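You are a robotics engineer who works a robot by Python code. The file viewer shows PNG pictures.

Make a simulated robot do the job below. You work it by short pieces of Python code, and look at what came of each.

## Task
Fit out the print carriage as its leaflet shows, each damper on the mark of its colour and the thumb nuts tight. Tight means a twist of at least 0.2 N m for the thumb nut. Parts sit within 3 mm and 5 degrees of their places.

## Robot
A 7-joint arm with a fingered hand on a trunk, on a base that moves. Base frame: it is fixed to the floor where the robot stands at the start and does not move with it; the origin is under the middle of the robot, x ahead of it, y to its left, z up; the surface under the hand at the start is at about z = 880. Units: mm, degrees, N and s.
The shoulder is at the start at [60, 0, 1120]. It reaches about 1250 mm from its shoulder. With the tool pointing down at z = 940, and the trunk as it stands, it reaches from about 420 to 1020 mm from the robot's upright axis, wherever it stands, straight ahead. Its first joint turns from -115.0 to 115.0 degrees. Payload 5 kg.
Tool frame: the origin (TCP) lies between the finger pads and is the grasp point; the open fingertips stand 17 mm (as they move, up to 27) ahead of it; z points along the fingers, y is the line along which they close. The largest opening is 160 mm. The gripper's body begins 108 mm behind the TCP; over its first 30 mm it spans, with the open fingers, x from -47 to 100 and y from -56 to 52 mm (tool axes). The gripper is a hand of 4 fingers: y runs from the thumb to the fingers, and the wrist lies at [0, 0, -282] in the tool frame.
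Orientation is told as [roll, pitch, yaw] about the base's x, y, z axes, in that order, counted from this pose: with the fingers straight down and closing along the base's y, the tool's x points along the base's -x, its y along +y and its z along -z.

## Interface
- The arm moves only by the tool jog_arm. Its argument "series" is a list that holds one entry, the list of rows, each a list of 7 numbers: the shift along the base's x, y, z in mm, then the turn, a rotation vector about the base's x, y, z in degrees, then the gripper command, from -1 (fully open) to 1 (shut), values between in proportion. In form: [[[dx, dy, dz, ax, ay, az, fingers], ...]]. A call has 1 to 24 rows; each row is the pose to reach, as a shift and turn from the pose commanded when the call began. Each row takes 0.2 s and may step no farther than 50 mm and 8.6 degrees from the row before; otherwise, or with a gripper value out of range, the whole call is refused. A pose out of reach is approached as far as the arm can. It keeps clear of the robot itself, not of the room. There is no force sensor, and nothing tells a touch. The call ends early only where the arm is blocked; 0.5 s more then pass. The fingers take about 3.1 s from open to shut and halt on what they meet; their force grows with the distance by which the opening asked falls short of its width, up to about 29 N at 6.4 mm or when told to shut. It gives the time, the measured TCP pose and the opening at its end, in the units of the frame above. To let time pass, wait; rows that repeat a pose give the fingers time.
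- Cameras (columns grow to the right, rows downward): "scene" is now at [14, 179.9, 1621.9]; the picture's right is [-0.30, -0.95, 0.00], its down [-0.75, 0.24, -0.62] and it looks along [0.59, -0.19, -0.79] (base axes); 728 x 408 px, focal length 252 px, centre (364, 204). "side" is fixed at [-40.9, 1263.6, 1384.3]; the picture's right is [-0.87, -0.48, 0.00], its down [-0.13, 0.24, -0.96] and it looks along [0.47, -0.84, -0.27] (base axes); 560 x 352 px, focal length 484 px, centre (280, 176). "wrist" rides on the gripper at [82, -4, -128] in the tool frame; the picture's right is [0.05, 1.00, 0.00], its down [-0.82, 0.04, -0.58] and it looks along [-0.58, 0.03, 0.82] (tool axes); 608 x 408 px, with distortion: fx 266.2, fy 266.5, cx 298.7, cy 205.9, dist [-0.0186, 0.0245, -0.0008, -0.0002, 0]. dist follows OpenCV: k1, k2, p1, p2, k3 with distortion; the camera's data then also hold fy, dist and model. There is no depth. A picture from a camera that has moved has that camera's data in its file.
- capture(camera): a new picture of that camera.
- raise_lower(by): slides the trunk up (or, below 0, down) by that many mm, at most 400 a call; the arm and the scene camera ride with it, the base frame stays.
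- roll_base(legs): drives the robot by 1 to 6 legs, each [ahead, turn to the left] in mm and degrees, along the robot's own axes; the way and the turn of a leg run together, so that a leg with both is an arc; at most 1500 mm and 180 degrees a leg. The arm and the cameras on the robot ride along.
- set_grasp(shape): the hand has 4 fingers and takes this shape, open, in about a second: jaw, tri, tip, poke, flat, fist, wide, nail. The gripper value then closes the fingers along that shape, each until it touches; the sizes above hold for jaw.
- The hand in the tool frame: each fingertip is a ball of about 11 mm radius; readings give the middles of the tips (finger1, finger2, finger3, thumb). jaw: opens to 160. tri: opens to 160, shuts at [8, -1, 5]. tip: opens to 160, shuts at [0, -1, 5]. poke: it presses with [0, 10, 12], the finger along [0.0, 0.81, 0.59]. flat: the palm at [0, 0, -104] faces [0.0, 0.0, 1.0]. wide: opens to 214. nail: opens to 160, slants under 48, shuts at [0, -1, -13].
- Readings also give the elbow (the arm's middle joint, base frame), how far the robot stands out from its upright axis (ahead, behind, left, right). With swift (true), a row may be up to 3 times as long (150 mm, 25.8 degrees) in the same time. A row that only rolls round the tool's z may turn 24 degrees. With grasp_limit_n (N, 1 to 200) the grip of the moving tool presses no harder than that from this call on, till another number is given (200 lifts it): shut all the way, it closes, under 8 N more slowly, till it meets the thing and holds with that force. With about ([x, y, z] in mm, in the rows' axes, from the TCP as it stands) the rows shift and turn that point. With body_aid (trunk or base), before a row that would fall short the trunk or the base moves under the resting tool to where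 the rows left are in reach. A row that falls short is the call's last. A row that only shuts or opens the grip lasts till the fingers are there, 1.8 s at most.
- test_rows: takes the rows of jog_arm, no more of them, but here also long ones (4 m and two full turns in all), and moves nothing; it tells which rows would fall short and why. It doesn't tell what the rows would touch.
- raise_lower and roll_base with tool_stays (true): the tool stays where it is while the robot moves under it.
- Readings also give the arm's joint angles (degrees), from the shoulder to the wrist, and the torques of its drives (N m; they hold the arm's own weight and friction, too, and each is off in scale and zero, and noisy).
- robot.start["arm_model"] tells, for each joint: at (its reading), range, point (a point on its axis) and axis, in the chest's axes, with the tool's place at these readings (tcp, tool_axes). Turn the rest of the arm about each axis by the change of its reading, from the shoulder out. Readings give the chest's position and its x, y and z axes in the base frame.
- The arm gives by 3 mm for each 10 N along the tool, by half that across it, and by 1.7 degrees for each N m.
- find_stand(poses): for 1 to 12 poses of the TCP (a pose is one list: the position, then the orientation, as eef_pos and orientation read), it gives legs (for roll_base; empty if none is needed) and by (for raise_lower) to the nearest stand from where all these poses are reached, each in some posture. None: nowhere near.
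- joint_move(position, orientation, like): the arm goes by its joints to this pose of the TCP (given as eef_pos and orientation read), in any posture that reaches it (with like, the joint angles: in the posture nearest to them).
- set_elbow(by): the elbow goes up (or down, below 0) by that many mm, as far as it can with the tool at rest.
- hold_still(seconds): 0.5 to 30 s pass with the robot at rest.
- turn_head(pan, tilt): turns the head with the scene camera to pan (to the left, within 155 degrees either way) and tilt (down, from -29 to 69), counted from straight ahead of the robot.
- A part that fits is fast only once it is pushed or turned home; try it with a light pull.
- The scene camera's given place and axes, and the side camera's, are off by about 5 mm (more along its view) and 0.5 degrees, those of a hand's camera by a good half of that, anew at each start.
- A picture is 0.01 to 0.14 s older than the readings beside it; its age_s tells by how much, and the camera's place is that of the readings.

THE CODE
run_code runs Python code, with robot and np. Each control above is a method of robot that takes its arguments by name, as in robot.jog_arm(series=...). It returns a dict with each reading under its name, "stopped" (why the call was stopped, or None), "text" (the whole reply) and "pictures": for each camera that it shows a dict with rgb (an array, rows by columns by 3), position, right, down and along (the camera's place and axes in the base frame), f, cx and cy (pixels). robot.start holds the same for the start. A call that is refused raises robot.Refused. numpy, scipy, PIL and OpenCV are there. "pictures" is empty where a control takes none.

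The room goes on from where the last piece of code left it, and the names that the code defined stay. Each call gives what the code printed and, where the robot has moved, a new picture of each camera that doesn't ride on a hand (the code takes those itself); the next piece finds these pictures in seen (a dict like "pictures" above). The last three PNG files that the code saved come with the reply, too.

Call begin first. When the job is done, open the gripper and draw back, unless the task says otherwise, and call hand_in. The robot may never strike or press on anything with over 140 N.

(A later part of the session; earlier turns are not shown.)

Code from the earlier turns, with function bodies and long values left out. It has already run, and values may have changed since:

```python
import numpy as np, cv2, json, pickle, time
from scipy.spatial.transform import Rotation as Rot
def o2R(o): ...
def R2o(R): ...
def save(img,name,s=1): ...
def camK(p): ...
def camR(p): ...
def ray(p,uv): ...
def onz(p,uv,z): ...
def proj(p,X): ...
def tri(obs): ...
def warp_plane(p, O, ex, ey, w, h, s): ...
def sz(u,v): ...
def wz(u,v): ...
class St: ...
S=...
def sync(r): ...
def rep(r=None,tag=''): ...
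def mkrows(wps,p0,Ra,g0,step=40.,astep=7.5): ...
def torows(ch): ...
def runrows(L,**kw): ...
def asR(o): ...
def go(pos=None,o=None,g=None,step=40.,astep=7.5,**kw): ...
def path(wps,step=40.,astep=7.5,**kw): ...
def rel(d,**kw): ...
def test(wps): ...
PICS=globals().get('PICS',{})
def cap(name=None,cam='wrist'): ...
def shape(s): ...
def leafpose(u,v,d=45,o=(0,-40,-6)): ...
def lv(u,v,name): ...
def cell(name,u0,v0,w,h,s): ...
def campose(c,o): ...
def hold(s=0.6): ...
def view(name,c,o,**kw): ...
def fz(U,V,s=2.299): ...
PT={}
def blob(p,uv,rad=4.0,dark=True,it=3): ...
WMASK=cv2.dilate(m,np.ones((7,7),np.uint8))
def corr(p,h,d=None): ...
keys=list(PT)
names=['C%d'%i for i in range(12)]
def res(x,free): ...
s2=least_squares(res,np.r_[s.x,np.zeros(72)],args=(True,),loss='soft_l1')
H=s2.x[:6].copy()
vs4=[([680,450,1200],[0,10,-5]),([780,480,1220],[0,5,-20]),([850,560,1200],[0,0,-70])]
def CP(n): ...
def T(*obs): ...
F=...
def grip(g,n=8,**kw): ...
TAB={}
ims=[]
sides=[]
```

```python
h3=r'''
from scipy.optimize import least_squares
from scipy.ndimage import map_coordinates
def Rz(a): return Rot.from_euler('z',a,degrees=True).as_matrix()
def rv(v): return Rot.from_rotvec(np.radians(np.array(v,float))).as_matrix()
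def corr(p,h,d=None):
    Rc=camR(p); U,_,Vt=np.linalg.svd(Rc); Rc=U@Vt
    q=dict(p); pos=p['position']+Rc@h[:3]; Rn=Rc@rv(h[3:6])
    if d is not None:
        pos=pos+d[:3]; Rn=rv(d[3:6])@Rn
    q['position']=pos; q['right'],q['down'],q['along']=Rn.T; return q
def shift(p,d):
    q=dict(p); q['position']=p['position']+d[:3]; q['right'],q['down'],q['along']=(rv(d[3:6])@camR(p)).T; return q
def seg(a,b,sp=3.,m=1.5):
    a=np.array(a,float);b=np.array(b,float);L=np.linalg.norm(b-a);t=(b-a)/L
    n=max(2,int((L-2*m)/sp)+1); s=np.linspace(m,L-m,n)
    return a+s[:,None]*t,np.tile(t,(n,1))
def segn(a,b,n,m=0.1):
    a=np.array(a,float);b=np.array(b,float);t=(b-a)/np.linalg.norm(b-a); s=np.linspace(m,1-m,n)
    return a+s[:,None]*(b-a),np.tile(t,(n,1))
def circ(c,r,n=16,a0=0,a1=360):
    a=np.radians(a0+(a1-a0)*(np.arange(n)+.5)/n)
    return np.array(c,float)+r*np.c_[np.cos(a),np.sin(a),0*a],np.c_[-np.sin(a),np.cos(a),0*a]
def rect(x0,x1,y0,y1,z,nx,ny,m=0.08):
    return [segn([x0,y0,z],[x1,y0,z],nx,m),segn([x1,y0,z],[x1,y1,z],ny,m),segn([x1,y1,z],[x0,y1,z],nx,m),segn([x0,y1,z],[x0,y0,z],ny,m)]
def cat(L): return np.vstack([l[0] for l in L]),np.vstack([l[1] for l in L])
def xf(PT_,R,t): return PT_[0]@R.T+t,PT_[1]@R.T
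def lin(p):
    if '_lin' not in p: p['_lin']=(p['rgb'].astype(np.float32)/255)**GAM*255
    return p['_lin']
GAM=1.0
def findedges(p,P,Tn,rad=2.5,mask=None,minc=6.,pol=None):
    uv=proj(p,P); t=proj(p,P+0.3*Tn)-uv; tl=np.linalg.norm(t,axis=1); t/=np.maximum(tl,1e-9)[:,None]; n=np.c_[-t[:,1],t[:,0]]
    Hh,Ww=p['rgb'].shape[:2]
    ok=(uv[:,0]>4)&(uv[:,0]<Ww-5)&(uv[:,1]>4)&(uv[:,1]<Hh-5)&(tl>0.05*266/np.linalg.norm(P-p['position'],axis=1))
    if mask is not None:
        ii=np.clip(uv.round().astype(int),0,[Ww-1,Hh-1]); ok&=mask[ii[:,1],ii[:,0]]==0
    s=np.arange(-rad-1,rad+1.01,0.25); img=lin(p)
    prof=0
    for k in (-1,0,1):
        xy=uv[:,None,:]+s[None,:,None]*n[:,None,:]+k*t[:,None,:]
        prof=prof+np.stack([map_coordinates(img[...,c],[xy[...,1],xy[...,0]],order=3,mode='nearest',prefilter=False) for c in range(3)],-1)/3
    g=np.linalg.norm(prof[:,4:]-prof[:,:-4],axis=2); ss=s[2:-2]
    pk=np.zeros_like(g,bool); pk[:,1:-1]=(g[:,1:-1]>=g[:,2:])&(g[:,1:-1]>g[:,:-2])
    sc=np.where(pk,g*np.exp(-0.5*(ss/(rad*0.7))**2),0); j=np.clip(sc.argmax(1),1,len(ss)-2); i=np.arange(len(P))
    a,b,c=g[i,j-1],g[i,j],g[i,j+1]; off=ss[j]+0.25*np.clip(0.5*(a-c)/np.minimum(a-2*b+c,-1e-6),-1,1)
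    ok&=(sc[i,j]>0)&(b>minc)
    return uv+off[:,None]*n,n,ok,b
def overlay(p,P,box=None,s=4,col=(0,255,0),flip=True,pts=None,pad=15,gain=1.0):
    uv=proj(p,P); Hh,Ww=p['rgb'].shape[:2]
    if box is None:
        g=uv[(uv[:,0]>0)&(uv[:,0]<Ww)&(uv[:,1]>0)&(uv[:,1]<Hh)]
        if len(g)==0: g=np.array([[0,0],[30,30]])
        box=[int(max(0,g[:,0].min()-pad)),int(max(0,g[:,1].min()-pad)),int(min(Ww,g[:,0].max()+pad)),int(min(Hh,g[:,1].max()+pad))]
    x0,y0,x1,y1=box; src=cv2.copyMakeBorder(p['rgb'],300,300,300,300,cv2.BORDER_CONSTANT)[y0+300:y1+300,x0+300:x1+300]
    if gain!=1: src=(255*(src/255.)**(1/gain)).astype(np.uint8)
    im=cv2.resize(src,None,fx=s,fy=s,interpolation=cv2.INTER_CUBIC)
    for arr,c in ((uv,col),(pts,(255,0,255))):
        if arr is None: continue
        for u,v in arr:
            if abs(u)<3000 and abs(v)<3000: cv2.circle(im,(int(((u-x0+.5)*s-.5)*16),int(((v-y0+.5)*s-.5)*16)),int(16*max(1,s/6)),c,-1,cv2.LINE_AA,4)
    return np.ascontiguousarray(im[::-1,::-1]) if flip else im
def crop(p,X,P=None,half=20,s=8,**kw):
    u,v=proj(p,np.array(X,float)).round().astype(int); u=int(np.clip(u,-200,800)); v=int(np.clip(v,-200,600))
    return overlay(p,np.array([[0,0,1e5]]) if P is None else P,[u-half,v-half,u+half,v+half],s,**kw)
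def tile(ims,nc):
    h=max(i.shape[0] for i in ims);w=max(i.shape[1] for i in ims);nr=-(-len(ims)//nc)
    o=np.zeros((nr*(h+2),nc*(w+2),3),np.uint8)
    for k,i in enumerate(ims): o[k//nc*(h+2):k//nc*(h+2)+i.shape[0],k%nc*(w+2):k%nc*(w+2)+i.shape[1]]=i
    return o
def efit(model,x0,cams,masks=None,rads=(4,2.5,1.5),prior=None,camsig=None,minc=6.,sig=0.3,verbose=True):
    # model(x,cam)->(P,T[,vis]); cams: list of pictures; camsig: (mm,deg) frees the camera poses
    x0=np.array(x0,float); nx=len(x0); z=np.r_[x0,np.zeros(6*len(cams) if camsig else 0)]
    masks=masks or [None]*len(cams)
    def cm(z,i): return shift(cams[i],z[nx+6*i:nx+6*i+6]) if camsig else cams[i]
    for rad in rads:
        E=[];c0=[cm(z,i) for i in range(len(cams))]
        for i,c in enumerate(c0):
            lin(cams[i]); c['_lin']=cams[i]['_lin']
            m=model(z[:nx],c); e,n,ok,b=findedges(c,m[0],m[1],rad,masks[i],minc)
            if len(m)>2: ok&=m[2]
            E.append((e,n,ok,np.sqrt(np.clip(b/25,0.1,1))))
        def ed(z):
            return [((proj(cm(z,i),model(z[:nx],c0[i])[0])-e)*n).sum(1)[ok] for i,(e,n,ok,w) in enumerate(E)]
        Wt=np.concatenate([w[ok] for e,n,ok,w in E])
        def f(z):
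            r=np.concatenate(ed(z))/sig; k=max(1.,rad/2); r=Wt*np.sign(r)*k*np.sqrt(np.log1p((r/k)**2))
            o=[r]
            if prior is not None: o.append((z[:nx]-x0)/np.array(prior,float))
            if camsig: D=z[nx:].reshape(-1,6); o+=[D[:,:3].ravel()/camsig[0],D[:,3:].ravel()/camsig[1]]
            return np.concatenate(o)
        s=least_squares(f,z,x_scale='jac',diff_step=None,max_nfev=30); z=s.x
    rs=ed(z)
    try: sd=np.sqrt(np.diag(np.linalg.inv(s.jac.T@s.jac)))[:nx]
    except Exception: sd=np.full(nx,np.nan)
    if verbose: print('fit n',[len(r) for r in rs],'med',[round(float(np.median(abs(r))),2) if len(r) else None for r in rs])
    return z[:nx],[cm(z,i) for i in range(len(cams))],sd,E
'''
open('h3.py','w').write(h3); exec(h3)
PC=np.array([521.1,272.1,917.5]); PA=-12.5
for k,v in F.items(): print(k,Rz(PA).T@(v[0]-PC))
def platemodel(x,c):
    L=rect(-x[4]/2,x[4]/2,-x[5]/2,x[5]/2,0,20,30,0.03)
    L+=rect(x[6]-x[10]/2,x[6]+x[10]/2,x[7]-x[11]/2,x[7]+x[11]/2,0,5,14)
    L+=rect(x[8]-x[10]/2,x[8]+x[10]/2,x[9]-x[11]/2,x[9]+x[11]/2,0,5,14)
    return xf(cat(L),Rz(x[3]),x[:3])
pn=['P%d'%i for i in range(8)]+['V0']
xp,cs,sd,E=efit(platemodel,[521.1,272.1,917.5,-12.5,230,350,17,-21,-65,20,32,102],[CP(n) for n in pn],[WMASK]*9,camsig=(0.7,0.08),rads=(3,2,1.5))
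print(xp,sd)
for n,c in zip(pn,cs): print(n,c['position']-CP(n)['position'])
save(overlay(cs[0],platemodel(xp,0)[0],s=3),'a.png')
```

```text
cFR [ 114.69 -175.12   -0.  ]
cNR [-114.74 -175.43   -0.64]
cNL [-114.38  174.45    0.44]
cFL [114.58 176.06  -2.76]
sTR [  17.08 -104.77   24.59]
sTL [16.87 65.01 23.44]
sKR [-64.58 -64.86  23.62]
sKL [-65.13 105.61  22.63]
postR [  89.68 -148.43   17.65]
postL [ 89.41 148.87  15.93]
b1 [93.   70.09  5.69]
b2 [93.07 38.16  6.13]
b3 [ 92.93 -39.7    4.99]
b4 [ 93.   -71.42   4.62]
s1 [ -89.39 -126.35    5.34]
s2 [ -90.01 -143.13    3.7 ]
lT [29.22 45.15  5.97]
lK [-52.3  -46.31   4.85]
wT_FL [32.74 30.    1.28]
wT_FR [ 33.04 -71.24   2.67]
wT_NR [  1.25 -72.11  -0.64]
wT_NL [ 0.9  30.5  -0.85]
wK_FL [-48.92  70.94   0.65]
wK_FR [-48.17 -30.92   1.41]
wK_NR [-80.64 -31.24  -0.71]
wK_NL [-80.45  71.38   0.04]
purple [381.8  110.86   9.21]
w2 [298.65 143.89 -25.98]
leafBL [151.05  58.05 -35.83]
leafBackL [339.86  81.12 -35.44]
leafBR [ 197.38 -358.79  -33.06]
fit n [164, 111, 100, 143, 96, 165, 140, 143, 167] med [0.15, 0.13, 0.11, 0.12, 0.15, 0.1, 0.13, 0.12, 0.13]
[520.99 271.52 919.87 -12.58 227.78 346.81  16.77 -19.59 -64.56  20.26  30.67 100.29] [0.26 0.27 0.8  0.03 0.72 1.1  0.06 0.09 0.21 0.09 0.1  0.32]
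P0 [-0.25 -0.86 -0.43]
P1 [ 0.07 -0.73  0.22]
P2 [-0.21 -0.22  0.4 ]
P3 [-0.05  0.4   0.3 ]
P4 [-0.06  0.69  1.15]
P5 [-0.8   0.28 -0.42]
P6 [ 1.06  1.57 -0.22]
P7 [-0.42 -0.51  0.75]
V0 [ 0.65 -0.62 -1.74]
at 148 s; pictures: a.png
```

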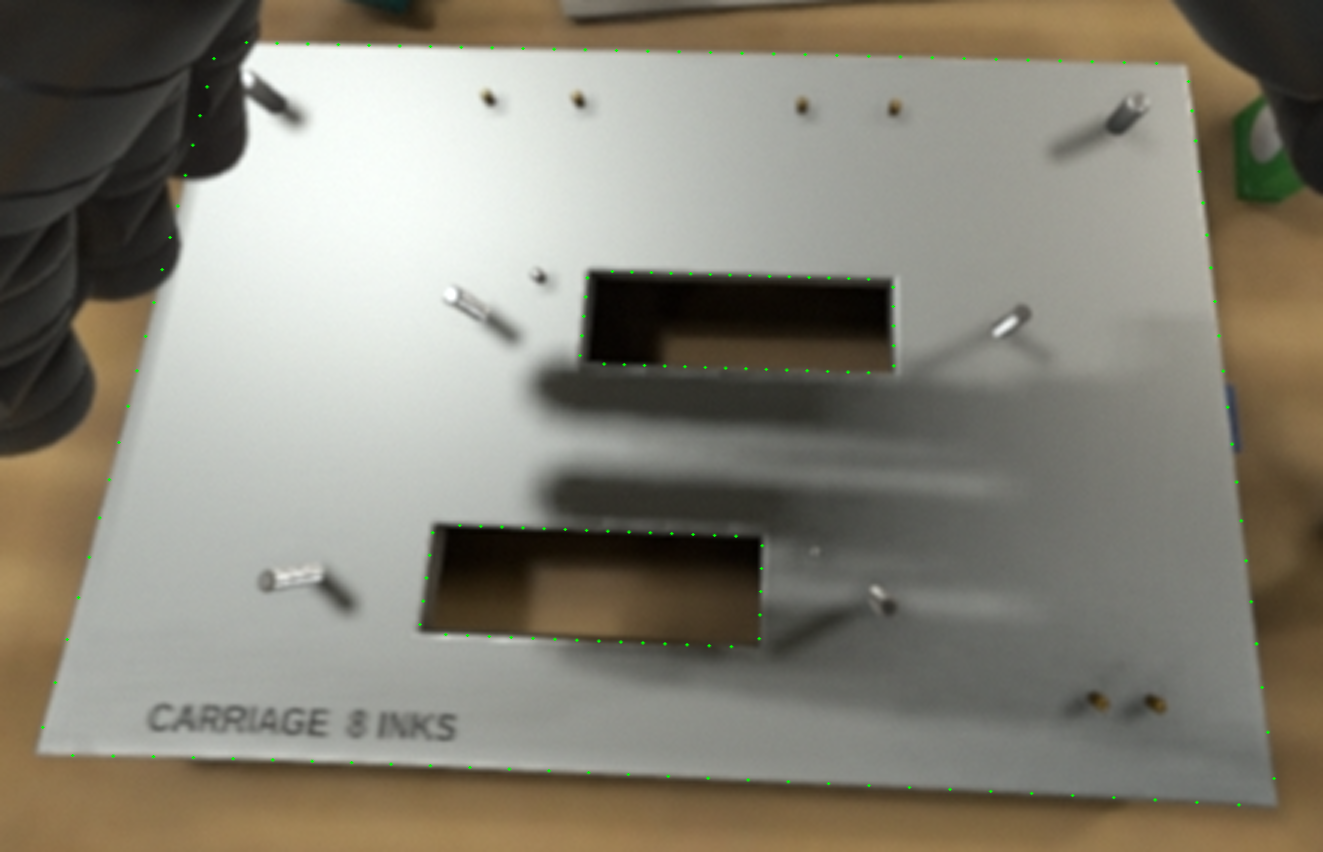

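```python
xp,cs,sd,E=efit(platemodel,[521.1,272.1,917.5,-12.5,230,350,17,-20,-65,20,31,101],[CP(n) for n in pn],[WMASK]*9,camsig=(0.7,0.08),rads=(3,2,1.5),prior=[9,9,9,9,.05,.05,9,9,9,9,9,9])
print(xp,sd)
for n,c in zip(pn,cs): print(n,c['position']-CP(n)['position'])
PC=xp[:3].copy(); PA=xp[3]; RP=Rz(PA)
def PW(a,b=None,c=0.):
    v=np.array(a,float) if b is None else np.array([a,b,c],float)
    return PC+v@RP.T
def WP(X): return (np.array(X,float)-PC)@RP
CS=dict(zip(pn,cs))
PINS={'sTL':(17,65,3,24),'sTR':(17,-105,3,24),'sKL':(-65,105,3,24),'sKR':(-65,-65,3,24),'lT':(29,45,2,6),'lK':(-53,-45,2,6),'postL':(90,149,4,17),'postR':(90,-149,4,17),
'b1':(93,71,2,7),'b2':(93,39,2,7),'b3':(93,-39,2,7),'b4':(93,-71,2,7),'s1':(-90,-127,2,7),'s2':(-90,-143,2,7)}
def pinpts(k):
    a,b,r,h=PINS[k]; return PW(np.vstack([circ([a,b,h],r,10)[0],circ([a,b,0],r,10)[0]]))
def pincrops(ks,vn,half=14,s=6):
    return tile([crop(CS[n],PW(PINS[k][0],PINS[k][1],PINS[k][3]/2),pinpts(k),half,s,flip=False) for k in ks for n in vn],len(vn))
save(pincrops(['sTL','sTR','sKL','sKR','postL','postR'],['P0','P1','P2','P3','P4','P5','P7'],17,6),'a.png')
save(pincrops(['lT','lK','b1','b2','b3','b4','s1','s2'],['P0','P1','P2','P3','P4','P5','P6','P7'],10,8),'b.png')
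```

```text
fit n [164, 111, 100, 143, 96, 165, 140, 143, 167] med [0.15, 0.14, 0.11, 0.11, 0.16, 0.1, 0.13, 0.11, 0.13]
[520.94 271.65 917.6  -12.58 229.96 350.02  16.94 -19.78 -65.16  20.44  30.96 101.21] [0.26 0.26 0.24 0.03 0.04 0.05 0.04 0.06 0.04 0.06 0.03 0.06]
P0 [-0.69 -0.95 -0.32]
P1 [-0.3  -1.42 -0.01]
P2 [-0.29  0.42  0.12]
P3 [0.02 0.98 0.25]
P4 [-0.11  0.48  0.9 ]
P5 [ 0.07  0.02 -0.29]
P6 [ 1.32  2.18 -0.26]
P7 [-0.62 -1.04  0.72]
V0 [ 0.61 -0.66 -1.11]
at 148 s; pictures: a.png, b.png
```

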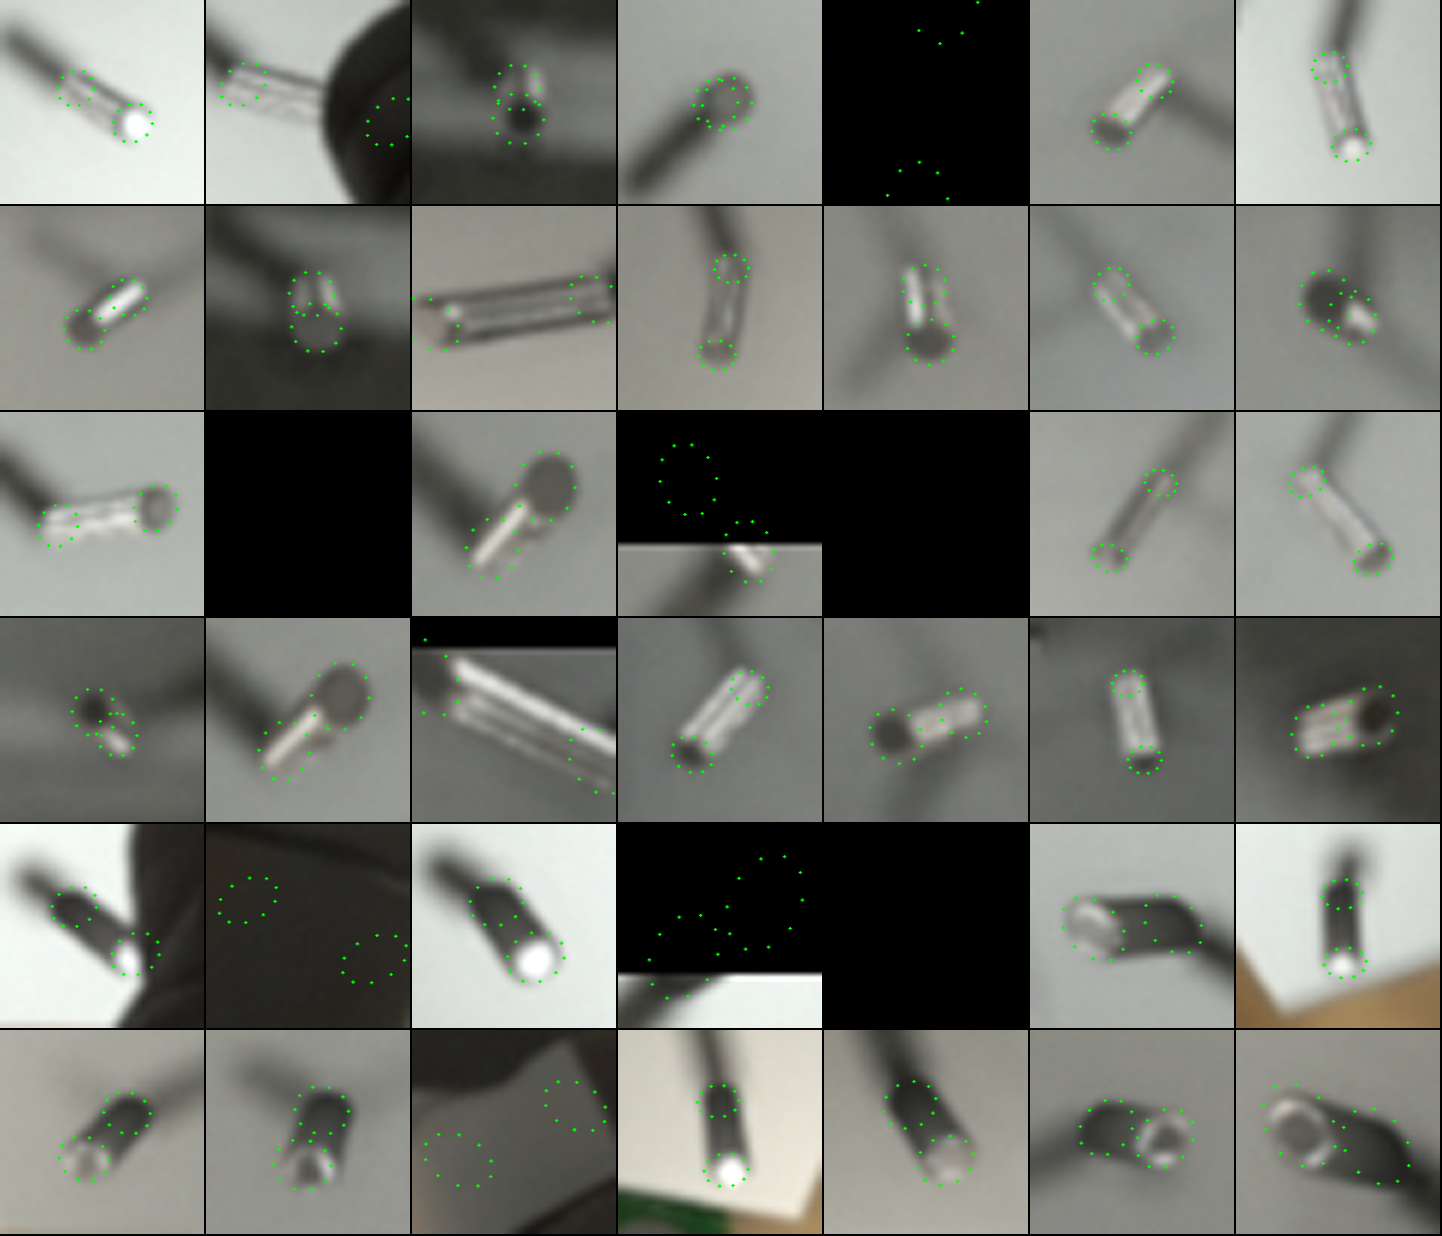

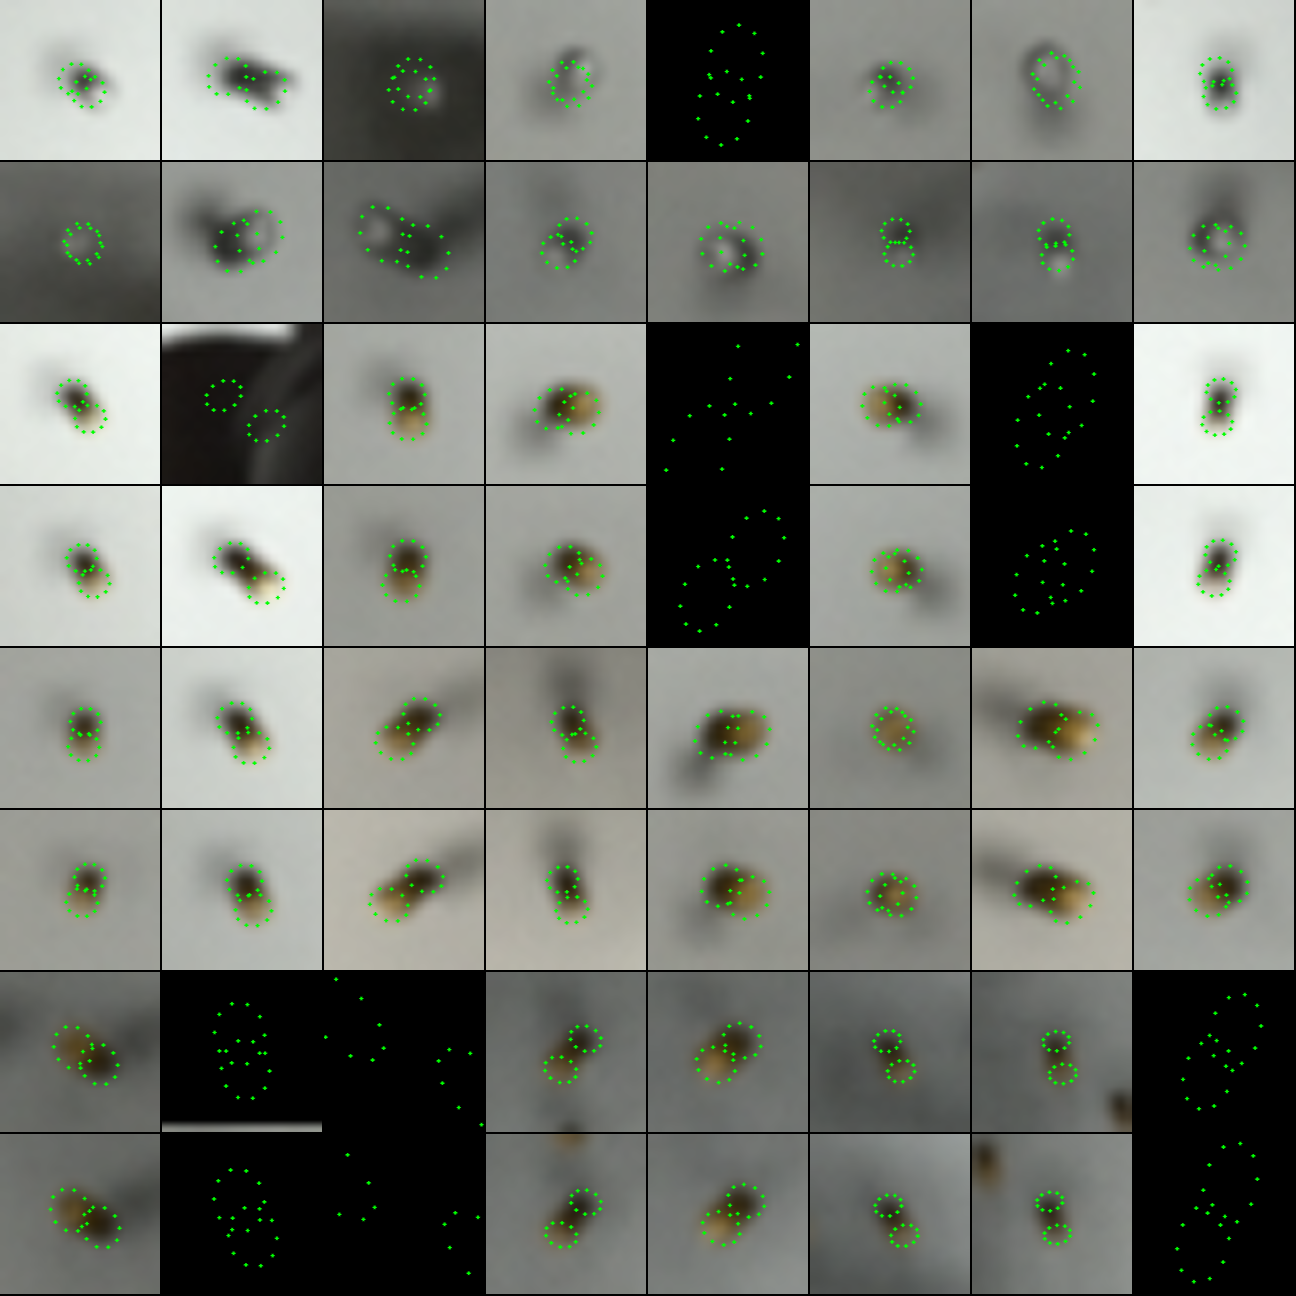

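```python
D=s2.x[6+3*len(keys):].reshape(-1,6)
for i,n in enumerate(names): CS[n]=corr(PICS[n],H,D[i])
h4=r'''
def boxe(lo,hi,R,t,cam,n=(6,6,6),m=0.12,bottom=True,faces=None):
    lo=np.array(lo,float);hi=np.array(hi,float);c=R.T@(cam['position']-t)
    P=[];Tn=[];V=[]
    def fv(ax,sd):
        d=(c[ax]-hi[ax]) if sd else (lo[ax]-c[ax]); return d/np.linalg.norm(c-(lo+hi)/2)
    for ax in range(3):
        a,b=[k for k in range(3) if k!=ax]
        for sa in (0,1):
            for sb in (0,1):
                p0=lo.copy();p0[a]=(lo,hi)[sa][a];p0[b]=(lo,hi)[sb][b];p1=p0.copy();p1[ax]=hi[ax]
                p,tn=segn(p0,p1,n[ax],m); fa,fb=fv(a,sa),fv(b,sb); dist=np.linalg.norm(c-p0)
                # width in px of the two faces; an edge next to a very thin visible face is left out
                wa=fa*(hi[b]-lo[b])*266/dist; wb=fb*(hi[a]-lo[a])*266/dist
                vis=(fa>0 or fb>0) and not(0.6<wa<2.5) and not(0.6<wb<2.5)
                if not bottom and ax!=2 and sb==0: vis=False
                P.append(p);Tn.append(tn);V.append(np.full(len(p),vis))
    return np.vstack(P)@R.T+t,np.vstack(Tn)@R.T,np.concatenate(V)
def cat3(L): return np.vstack([l[0] for l in L]),np.vstack([l[1] for l in L]),np.concatenate([l[2] if len(l)>2 else np.ones(len(l[0]),bool) for l in L])
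def cyle(r,z0,z1,R,t,cam,n=16,ns=3,bottom=True):
    c=R.T@(cam['position']-t); a=np.degrees(np.arctan2(c[1],c[0])); d=np.hypot(c[0],c[1]); L=[]
    L.append(circ([0,0,z1],r,n)+(np.ones(n,bool),))
    hw=np.degrees(np.arccos(min(0.999,r/max(d,1e-6)))); ok=(z1-z0)*d/np.linalg.norm(c)**2*266>2.5
    L.append(circ([0,0,z0],r,n//2,a-hw,a+hw)+(np.full(n//2,ok and bottom),))
    for s in (-1,1):
        x,y=r*np.cos(np.radians(a+s*hw)),r*np.sin(np.radians(a+s*hw)); L.append(segn([x,y,z0],[x,y,z1],ns,0.2)+(np.full(ns,ok),))
    P,Tn,V=cat3(L); return P@R.T+t,Tn@R.T,V
def vpts(m): return m[0][m[2]] if len(m)>2 else m[0]
def showfit(model,x,cams,X,half=35,s=4,nc=5,gain=1.0): return tile([crop(c,X,vpts(model(x,c)),half,s,gain=gain) for c in cams],nc)
def seeing(X,ns,marg=15,mask=None):
    o=[]
    for n in ns:
        u,v=proj(CS[n],np.array(X,float))
        if marg<u<608-marg and marg<v<408-marg and not WMASK[int(v),int(u)]: o.append(n)
    return o
'''
open('h4.py','w').write(h4); exec(h4)
def T2(*obs): return tri([(CS[n] if n in CS else CP(n),fz(U,V)) for n,U,V in obs])
nip={'green':T2(('C1',360,360),('P4',519,264)),'orange':T2(('C1',729,274),('C3',470,522)),'pink':T2(('C1',708,375),('C3',585,543)),'yellow':T2(('C1',997,455),('C3',679,349)),'black':T2(('C3',415,420),('C4',318,880)),'white':T2(('C3',1087,467),('C4',890,436)),'blue':T2(('C1',358,924),('C3',1152,852))}
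for k,v in nip.items(): print(k,v)
for q in [(('C1',990,427),('C3',660,347)),(('C1',1017,436),('C3',667,344)),(('C1',998,480),('C3',710,361)),(('C1',971,472),('C3',704,375))]: print(T2(*q))
TZ=880.5
def dmodel(x,c): # x,y,yaw,w,t,h,z0
    return boxe([-x[3]/2,-x[4]/2,0],[x[3]/2,x[4]/2,x[5]],Rz(x[2]),np.array([x[0],x[1],x[6]]),c,(7,4,7))
DY={'green':-25,'orange':-22,'pink':-20,'yellow':-27,'black':-55,'white':72,'blue':-80}
ims=[]
for k,v in nip.items():
    X=v[0]; ns=seeing([X[0],X[1],900],names+pn)[:8]
    x=[X[0],X[1],DY[k],34,16,36,TZ]; ims+=[crop(CS[n],[X[0],X[1],900],vpts(dmodel(x,CS[n])),35,2.5) for n in ns]+[np.zeros((5,5,3),np.uint8)]*(8-len(ns))
save(tile(ims,8),'a.png')
```

```text
green (array([568.79,  36.66, 927.19]), [1.0, 1.2])
orange (array([ 629.04, -150.61,  927.63]), [0.2, 0.2])
pink (array([ 567.97, -142.04,  926.78]), [0.3, 0.3])
yellow (array([ 530.87, -281.89,  927.29]), [0.0, 0.0])
black (array([ 681.52, -217.83,  925.31]), [0.2, 0.4])
white (array([ 298.77, -202.19,  926.92]), [0.3, 0.2])
blue (array([332.56, -22.26, 928.75]), [0.9, 0.9])
(array([ 542.38, -277.28,  933.16]), [0.2, 0.2])
(array([ 541.55, -294.16,  921.5 ]), [1.9, 1.4])
(array([ 514.52, -278.64,  925.27]), [4.5, 3.3])
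(array([ 517.78, -266.24,  925.45]), [4.6, 3.4])
at 148 s; pictures: a.png
```

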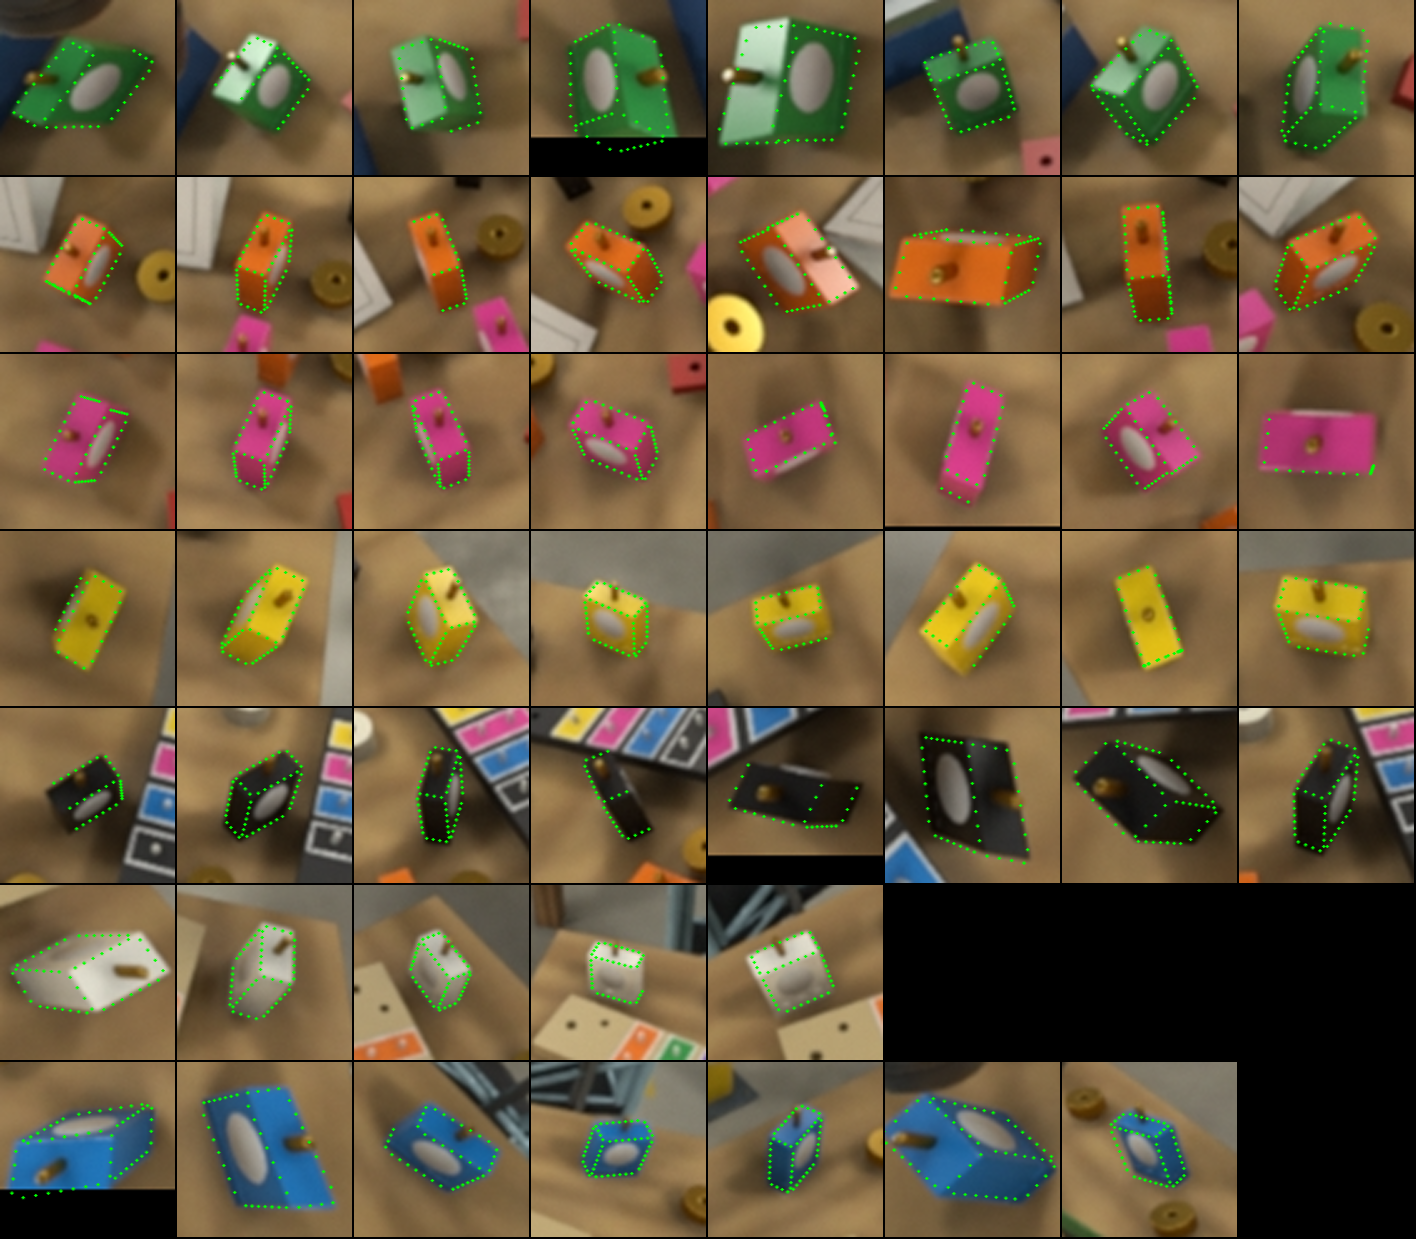

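```python
DP={}
for k,v in nip.items():
    X=v[0]; ns=seeing([X[0],X[1],900],names+pn)
    x,_,sd,_=efit(dmodel,[X[0],X[1],DY[k],34,16,37,TZ],[CS[n] for n in ns],[WMASK]*len(ns),rads=(3,2,1.5),verbose=False); DP[k]=x; print(k,len(ns),x,sd)
def hmodel(x,c): # x,y,yaw,w,l,z0,z1 ; long axis = local y
    return boxe([-x[3]/2,-x[4]/2,x[5]],[x[3]/2,x[4]/2,x[6]],Rz(x[2]),np.array([x[0],x[1],0]),c,(6,20,3))
HP={}
for k,(A,B,w,l,z0,z1) in {'tan':(PT['tB'],PT['tA'],50,200,886.5,898.5),'blk':(PT['kA'],PT['kB'],50,200,886.5,898.5),'r1':(PT['r1a'],PT['r1d'],20,100,880.5,887.5),'r2':(PT['r2a'],PT['r2d'],20,100,880.5,887.5)}.items():
    c=(A+B)/2; a=np.degrees(np.arctan2(*(A-B)[[1,0]]))-90; ns=seeing(c,names)
    x,_,sd,_=efit(hmodel,[c[0],c[1],a,w,l,z0,z1],[CS[n] for n in ns],[WMASK]*len(ns),rads=(3,2,1.5)); HP[k]=x; print(k,c,a,x,sd)
print(Rz(HP['tan'][2]).T@(PT['tP']-(PT['tA']+PT['tB'])/2),Rz(HP['blk'][2]).T@(PT['kP']-(PT['kA']+PT['kB'])/2))
def nmodel(x,c): return cyle(x[2],x[3],x[4],np.eye(3),np.array([x[0],x[1],0]),c)
NP={}
for k in ['n1','n2','n3','n4','w1']:
    c=PT[k]; ns=seeing(c,names+pn)
    x,_,sd,_=efit(nmodel,[c[0],c[1],13 if k[0]=='n' else 15,880.5,892.5],[CS[n] for n in ns],[WMASK]*len(ns),rads=(3,2,1.5),verbose=False); NP[k]=x; print(k,x,sd)
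def topview(c,X,yaw,w,h,s): # rectified view of a level plane, local x up, local y left
    R=Rz(yaw); return warp_plane(c,np.array(X)+R@[h/2,w/2,0],R@[0,-1,0],R@[-1,0,0],w,h,s)
save(np.vstack([topview(CS[n],[HP[k][0],HP[k][1],898.5],HP[k][2],230,70,6) for k,n in [('tan','C1'),('tan','C11'),('blk','C10')]]),'a.png')
```

```text
green 12 [570.07  37.05 -17.63  35.3   15.42  37.51 879.35] [0.04 0.04 0.2  0.08 0.07 0.13 0.13]
orange 10 [ 629.74 -150.34  -20.69   35.44   15.86   37.71  879.11] [0.06 0.03 0.14 0.08 0.06 0.22 0.21]
pink 12 [ 568.71 -142.33  -18.27   35.6    15.94   37.66  879.17] [0.04 0.03 0.15 0.07 0.06 0.24 0.22]
yellow 12 [ 531.36 -282.49  -27.48   35.61   15.79   37.04  879.66] [0.03 0.04 0.14 0.07 0.06 0.17 0.17]
black 11 [ 680.25 -216.76  -52.44   35.25   15.32   36.77  879.83] [0.06 0.03 0.16 0.08 0.07 0.15 0.14]
white 5 [ 298.5  -203.88   71.38   36.01   15.93   36.67  879.64] [0.08 0.06 0.22 0.12 0.1  0.21 0.22]
blue 7 [332.32 -22.23 -85.5   35.47  15.71  36.99 879.63] [0.06 0.05 0.19 0.09 0.08 0.16 0.16]
fit n [76, 58, 72, 40, 77, 76, 78, 22] med [0.17, 0.14, 0.15, 0.25, 0.11, 0.08, 0.13, 0.2]
tan [ 385.26 -152.61  898.58] -204.49535338665981 [ 385.11 -152.69 -204.6    49.77  199.76  887.35  898.46] [0.04 0.04 0.03 0.05 0.1  0.15 0.09]
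fit n [46, 71, 30, 66, 29, 26, 36, 45, 25] med [0.2, 0.33, 0.13, 0.2, 0.21, 0.11, 0.14, 0.33, 0.16]
blk [ 686.52 -273.98  898.33] 77.1922204475434 [ 686.35 -273.86   77.45   48.54  199.43  886.93  898.15] [0.1  0.07 0.05 0.09 0.13 0.2  0.14]
fit n [84, 87, 87, 78, 75, 87, 81, 87, 81, 84] med [0.09, 0.07, 0.12, 0.18, 0.08, 0.06, 0.12, 0.14, 0.13, 0.15]
r1 [544.41 -46.65 887.57] -37.915038315332225 [544.48 -46.69 -37.96  21.75 103.87 887.43 887.57] [0.03 0.04 0.04 0.04 0.07 0.1  0.06]
fit n [75, 81, 78, 78, 81, 64, 78, 84, 78, 52, 84, 81] med [0.1, 0.21, 0.06, 0.13, 0.22, 0.13, 0.14, 0.12, 0.07, 0.15, 0.38, 0.08]
r2 [ 497.4  -202.16  887.61] -77.95683739461724 [ 497.39 -202.14  -77.93   21.94  103.53  887.37  887.43] [0.03 0.02 0.04 0.04 0.06 0.11 0.07]
[12.01 65.99  0.05] [ 11.74 -66.05  -0.18]
n1 [  478.6      1.32    13.23 35502.17   891.86] [nan nan nan nan nan]
n2 [368.86  29.37  13.4  881.07 891.82] [nan nan nan nan nan]
<string>:23: RuntimeWarning: invalid value encountered in arccos
n3 [ 625.16 -189.6    13.17  881.45  891.95] [nan nan nan nan nan]
n4 [ 308.58 -119.42   13.39  883.19  891.57] [nan nan nan nan nan]
w1 [ 766.11 -213.38   15.13  861.2   892.19] [nan nan nan nan nan]
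at 148 s; pictures: a.png
```

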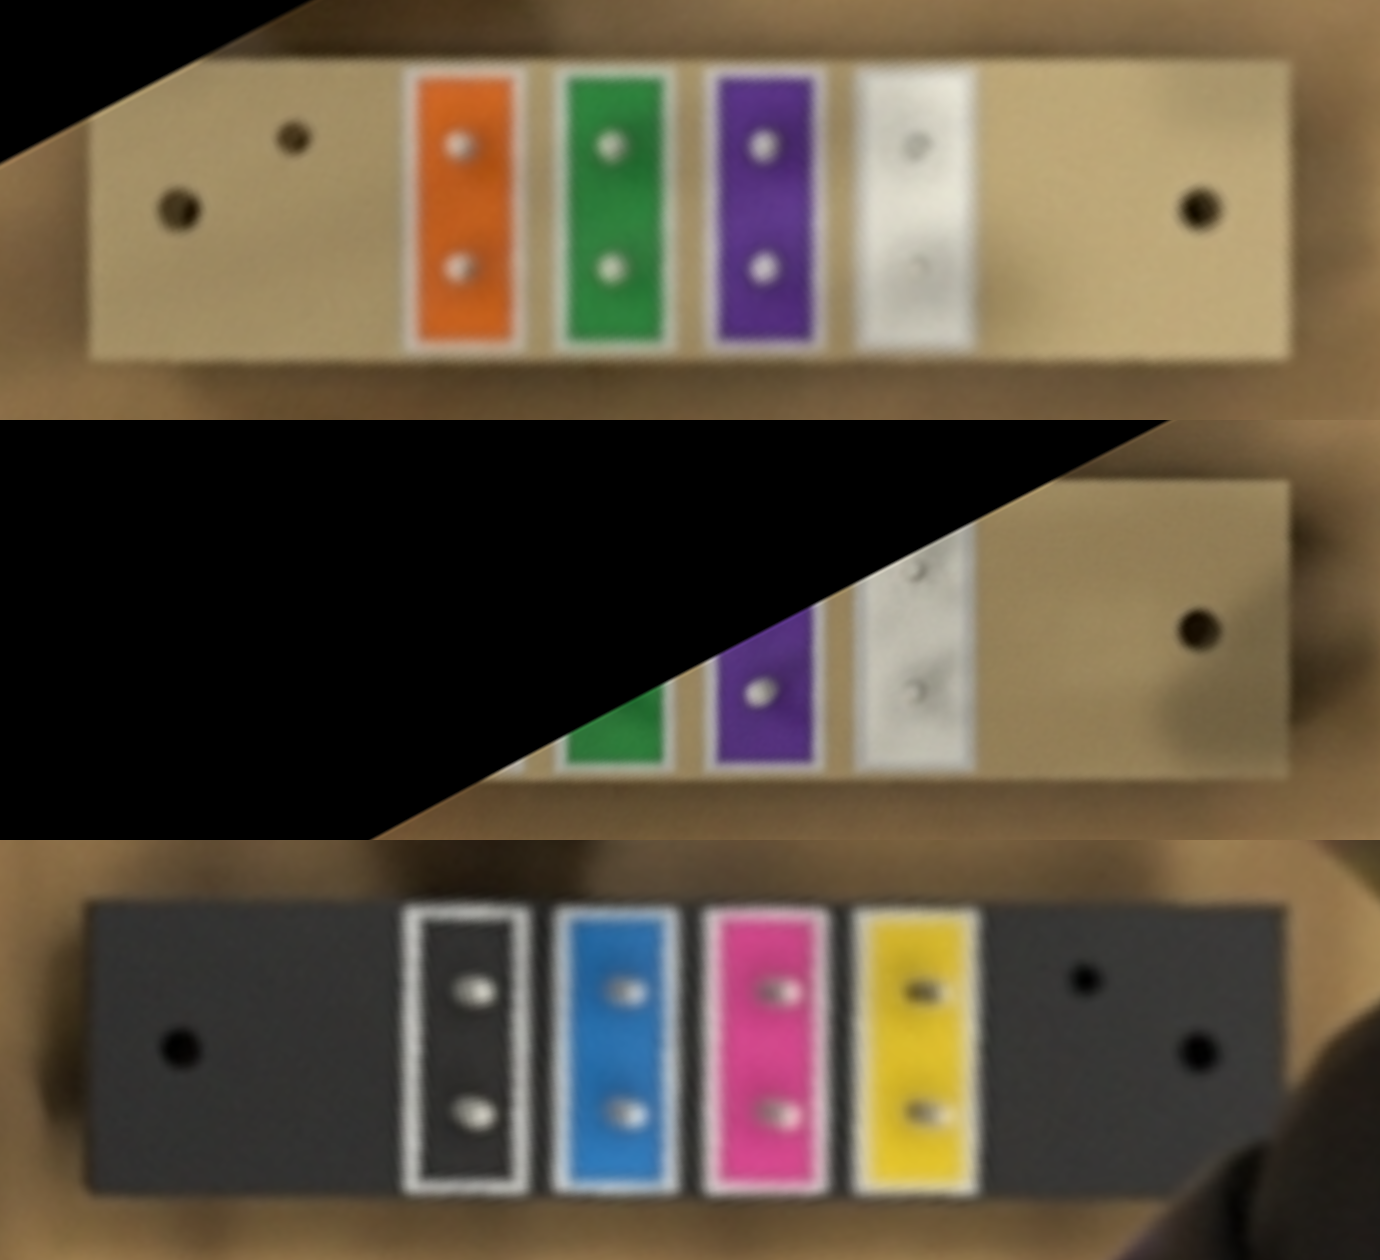

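```python
offs=[];rots=[]
for n,p in PICS.items():
    if 'ori' in p and p['rgb'].shape[1]==608 and n[0] in 'CPQH':
        R=o2R(p['ori']); offs.append(R.T@(p['position']-p['eef'])); rots.append(R.T@camR(p))
NOMP=np.mean(offs,0); NOMR=Rot.from_matrix(np.array(rots)).mean().as_matrix(); print(NOMP,np.std(offs,0),len(offs))
h5=r'''
def setcam():
    global TCP_C,TCR_C
    TCP_C=NOMP+NOMR@H[:3]; TCR_C=NOMR@rv(H[3:6])
setcam()
def tool_of(c):
    R=camR(c)@TCR_C.T; return c['position']-R@TCP_C,R
def cam_of(p,pos,R):
    q=dict(p); q['position']=pos+R@TCP_C; q['right'],q['down'],q['along']=(R@TCR_C).T; return q
def fused(p):
    c=corr(p,H); p1,R1=tool_of(c); R2=o2R(p['ori']); d=Rot.from_matrix(R2@R1.T).as_rotvec()
    return cam_of(p,(p1+p['eef'])/2,Rot.from_rotvec(d*0.35).as_matrix()@R1)
def toolcam(p): return cam_of(p,np.zeros(3),np.eye(3))
def tips_for(sh,w):
    f=w/2+10; t=-(w/2+12.5)
    act={'tip':[1],'nail':[1],'tri':[0,1],'jaw':[0,1,2],'wide':[0,1,2]}[sh]
    zf,zt=(6,4) if sh!='nail' else ((-12,-14) if w<48 else (6-18*max(0,(70-w)/22),4-18*max(0,(70-w)/22)))
    T_=[[x,f,zf] if i in act else [x,124,-14] for i,x in enumerate((30,0,-30))]+[[0,t,zt]]
    return np.array(T_,float)
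def chain(tip,sg,nail=False):
    y=tip[1]*sg; z=tip[2]
    B=np.array([HB[0],HB[1]]) if sg>0 else np.array([HB[2],HB[3]]); l1,l2,l3=(HL[:3] if sg>0 else HL[3:])
    T_=np.array([y,z]); d=T_-B
    if np.linalg.norm(d)>l1+l2+l3-8 and y>105: u=d/np.linalg.norm(d); J3=T_-u*l3; J2=B+(J3-B)*l1/(l1+l2)
    else:
        a=np.radians(HA[0] if sg>0 else HA[1])
        if z<-8 and y<60: a=np.radians(80 if sg>0 else 88)
        J3=T_+l3*np.array([np.sin(a),-np.cos(a)]); d=J3-B; L=min(np.linalg.norm(d),l1+l2-1e-3); u=d/np.linalg.norm(d)
        al=(l1*l1-l2*l2+L*L)/(2*L); hh=np.sqrt(max(0,l1*l1-al*al)); J2=B+u*al+np.array([u[1],-u[0]])*hh
    return [np.array([tip[0],q[0]*sg,q[1]]) for q in (B,J2,J3,T_)]
HB=[42,-97,40,-97];HL=[54,41,23,52,41,21];HA=[48,18]
def hand_spheres(tips,body=True):
    Sx=[]
    for i,t in enumerate(np.array(tips,float)):
        J=chain(t,1 if i<3 else -1); rr=[14,14,12.5,11] if i<3 else [16,17,14,11.5]
        for k in range(3):
            for s in np.linspace(0,1,7): Sx.append(np.r_[J[k]*(1-s)+J[k+1]*s,rr[k]*(1-s)+rr[k+1]*s,i])
    if body:
        for x in (-25,0,25):
            for y in (-32,-10,10,30):
                for z in (-128,-150): Sx.append([x,y,z,26,4])
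        for z in (-180,-200,-220,-240): Sx.append([0,0,z,40,4])
        Sx.append([0,0,-282,55,4])
        for q in ([60,-4,-140,14],[88,-4,-138,22]): Sx.append(q+[5])
    return np.array(Sx,float)
_g=np.stack(np.meshgrid(np.arange(608.),np.arange(408.)),-1).reshape(-1,2)
def handmask(p,tips=None,grow=2.0):
    global _rays
    tc=toolcam(p)
    if '_rays' not in globals(): _rays=ray(tc,_g).astype(np.float32)
    Sx=hand_spheres(p['tips'] if tips is None else tips,False); v=Sx[:,:3]-tc['position']; d=np.linalg.norm(v,axis=1)
    cs=np.sqrt(1-((Sx[:,3]+grow)/d)**2).astype(np.float32)
    m=((_rays@(v/d[:,None]).T.astype(np.float32))>cs).any(1).reshape(408,608); m[352:]=True
    return m.astype(np.uint8)
'''
open('h5.py','w').write(h5); exec(h5)
print(TCP_C,TCR_C)
def showmask(p,m,s=1.2):
    im=(255*(p['rgb']/255.)**0.7).astype(np.uint8).copy(); cn,_=cv2.findContours(m,cv2.RETR_LIST,cv2.CHAIN_APPROX_NONE); cv2.drawContours(im,cn,-1,(0,255,0),1); return im[::-1,::-1]
save(tile([showmask(PICS[n],handmask(PICS[n],grow=0)) for n in ['Htip','Htri','Hnail','Hjaw']],2),'a.png',1.2)
```

```text
[  81.56   -4.08 -126.98] [0.96 1.   0.72] 26
[  83.06   -6.23 -129.57] [[ 0.05 -0.81 -0.58]
 [ 1.    0.04  0.03]
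 [ 0.   -0.58  0.82]]
at 148 s; pictures: a.png
```

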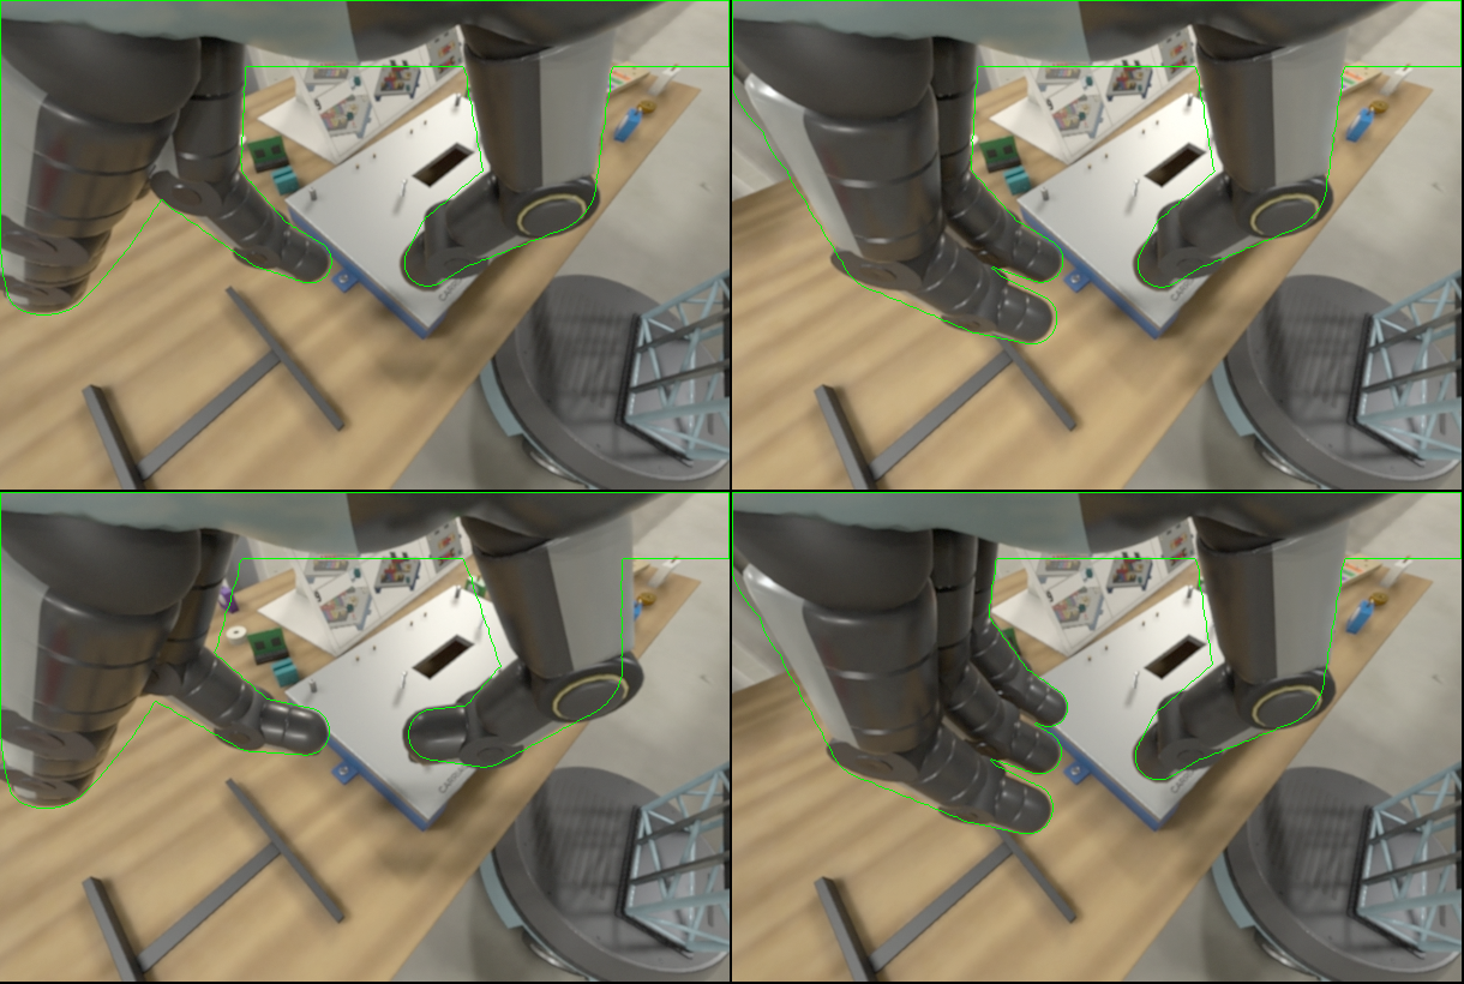

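```python
for n in ['Q0','Q1','V1','V2']: CS[n]=CP(n)
print(T2(('V1',473,790),('C1',237,646)),T2(('V1',588,805),('C1',392,664)))
print(T2(('Q0',866,516),('Q1',921,737),('V0',472,204)),T2(('Q0',962,569),('Q1',1057,779),('V0',544,238)))
print(T2(('Q0',848,627),('Q1',940,867),('V0',474,298)),T2(('Q0',907,655),('Q1',1025,886),('V0',517,314)),T2(('Q0',824,678),('V0',457,331)),T2(('Q0',887,706),('V0',500,349)))
ims=[]
for X in ([425,15,900],[770,350,900],[715,370,895]):
    ns=seeing(X,list(CS),10); print(ns)
    ims+=[crop(CS[n],X,None,36,3.3,gain=1.6) for n in ns]
save(tile(ims,6),'a.png')
save(np.vstack([cell('L4',205,120,103,60,13),cell('L5',290,215,103,30,13)]),'b.png')
```

```text
(array([428.29,  53.8 , 930.11]), [0.4, 0.5]) (array([420.83,   3.94, 900.67]), [4.8, 5.2])
(array([783.61, 374.02, 921.97]), [3.4, 4.3, 1.9]) (array([752.44, 331.22, 926.07]), [0.3, 1.0, 0.9])
(array([734.74, 383.52, 898.75]), [2.2, 3.5, 1.9]) (array([718.96, 356.  , 902.55]), [0.6, 1.0, 1.1]) (array([712.61, 394.34, 899.86]), [3.0, 2.3]) (array([698.08, 367.79, 900.13]), [1.7, 1.3])
['P0', 'P1', 'P4', 'P6', 'V0', 'C1', 'C2', 'C4', 'C5', 'C6', 'C9', 'C11', 'V1']
['P0', 'P2', 'P3', 'P7', 'V0', 'Q0', 'Q1']
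['P0', 'P2', 'P3', 'P7', 'V0', 'Q0', 'Q1']
at 148 s; pictures: a.png, b.png
```

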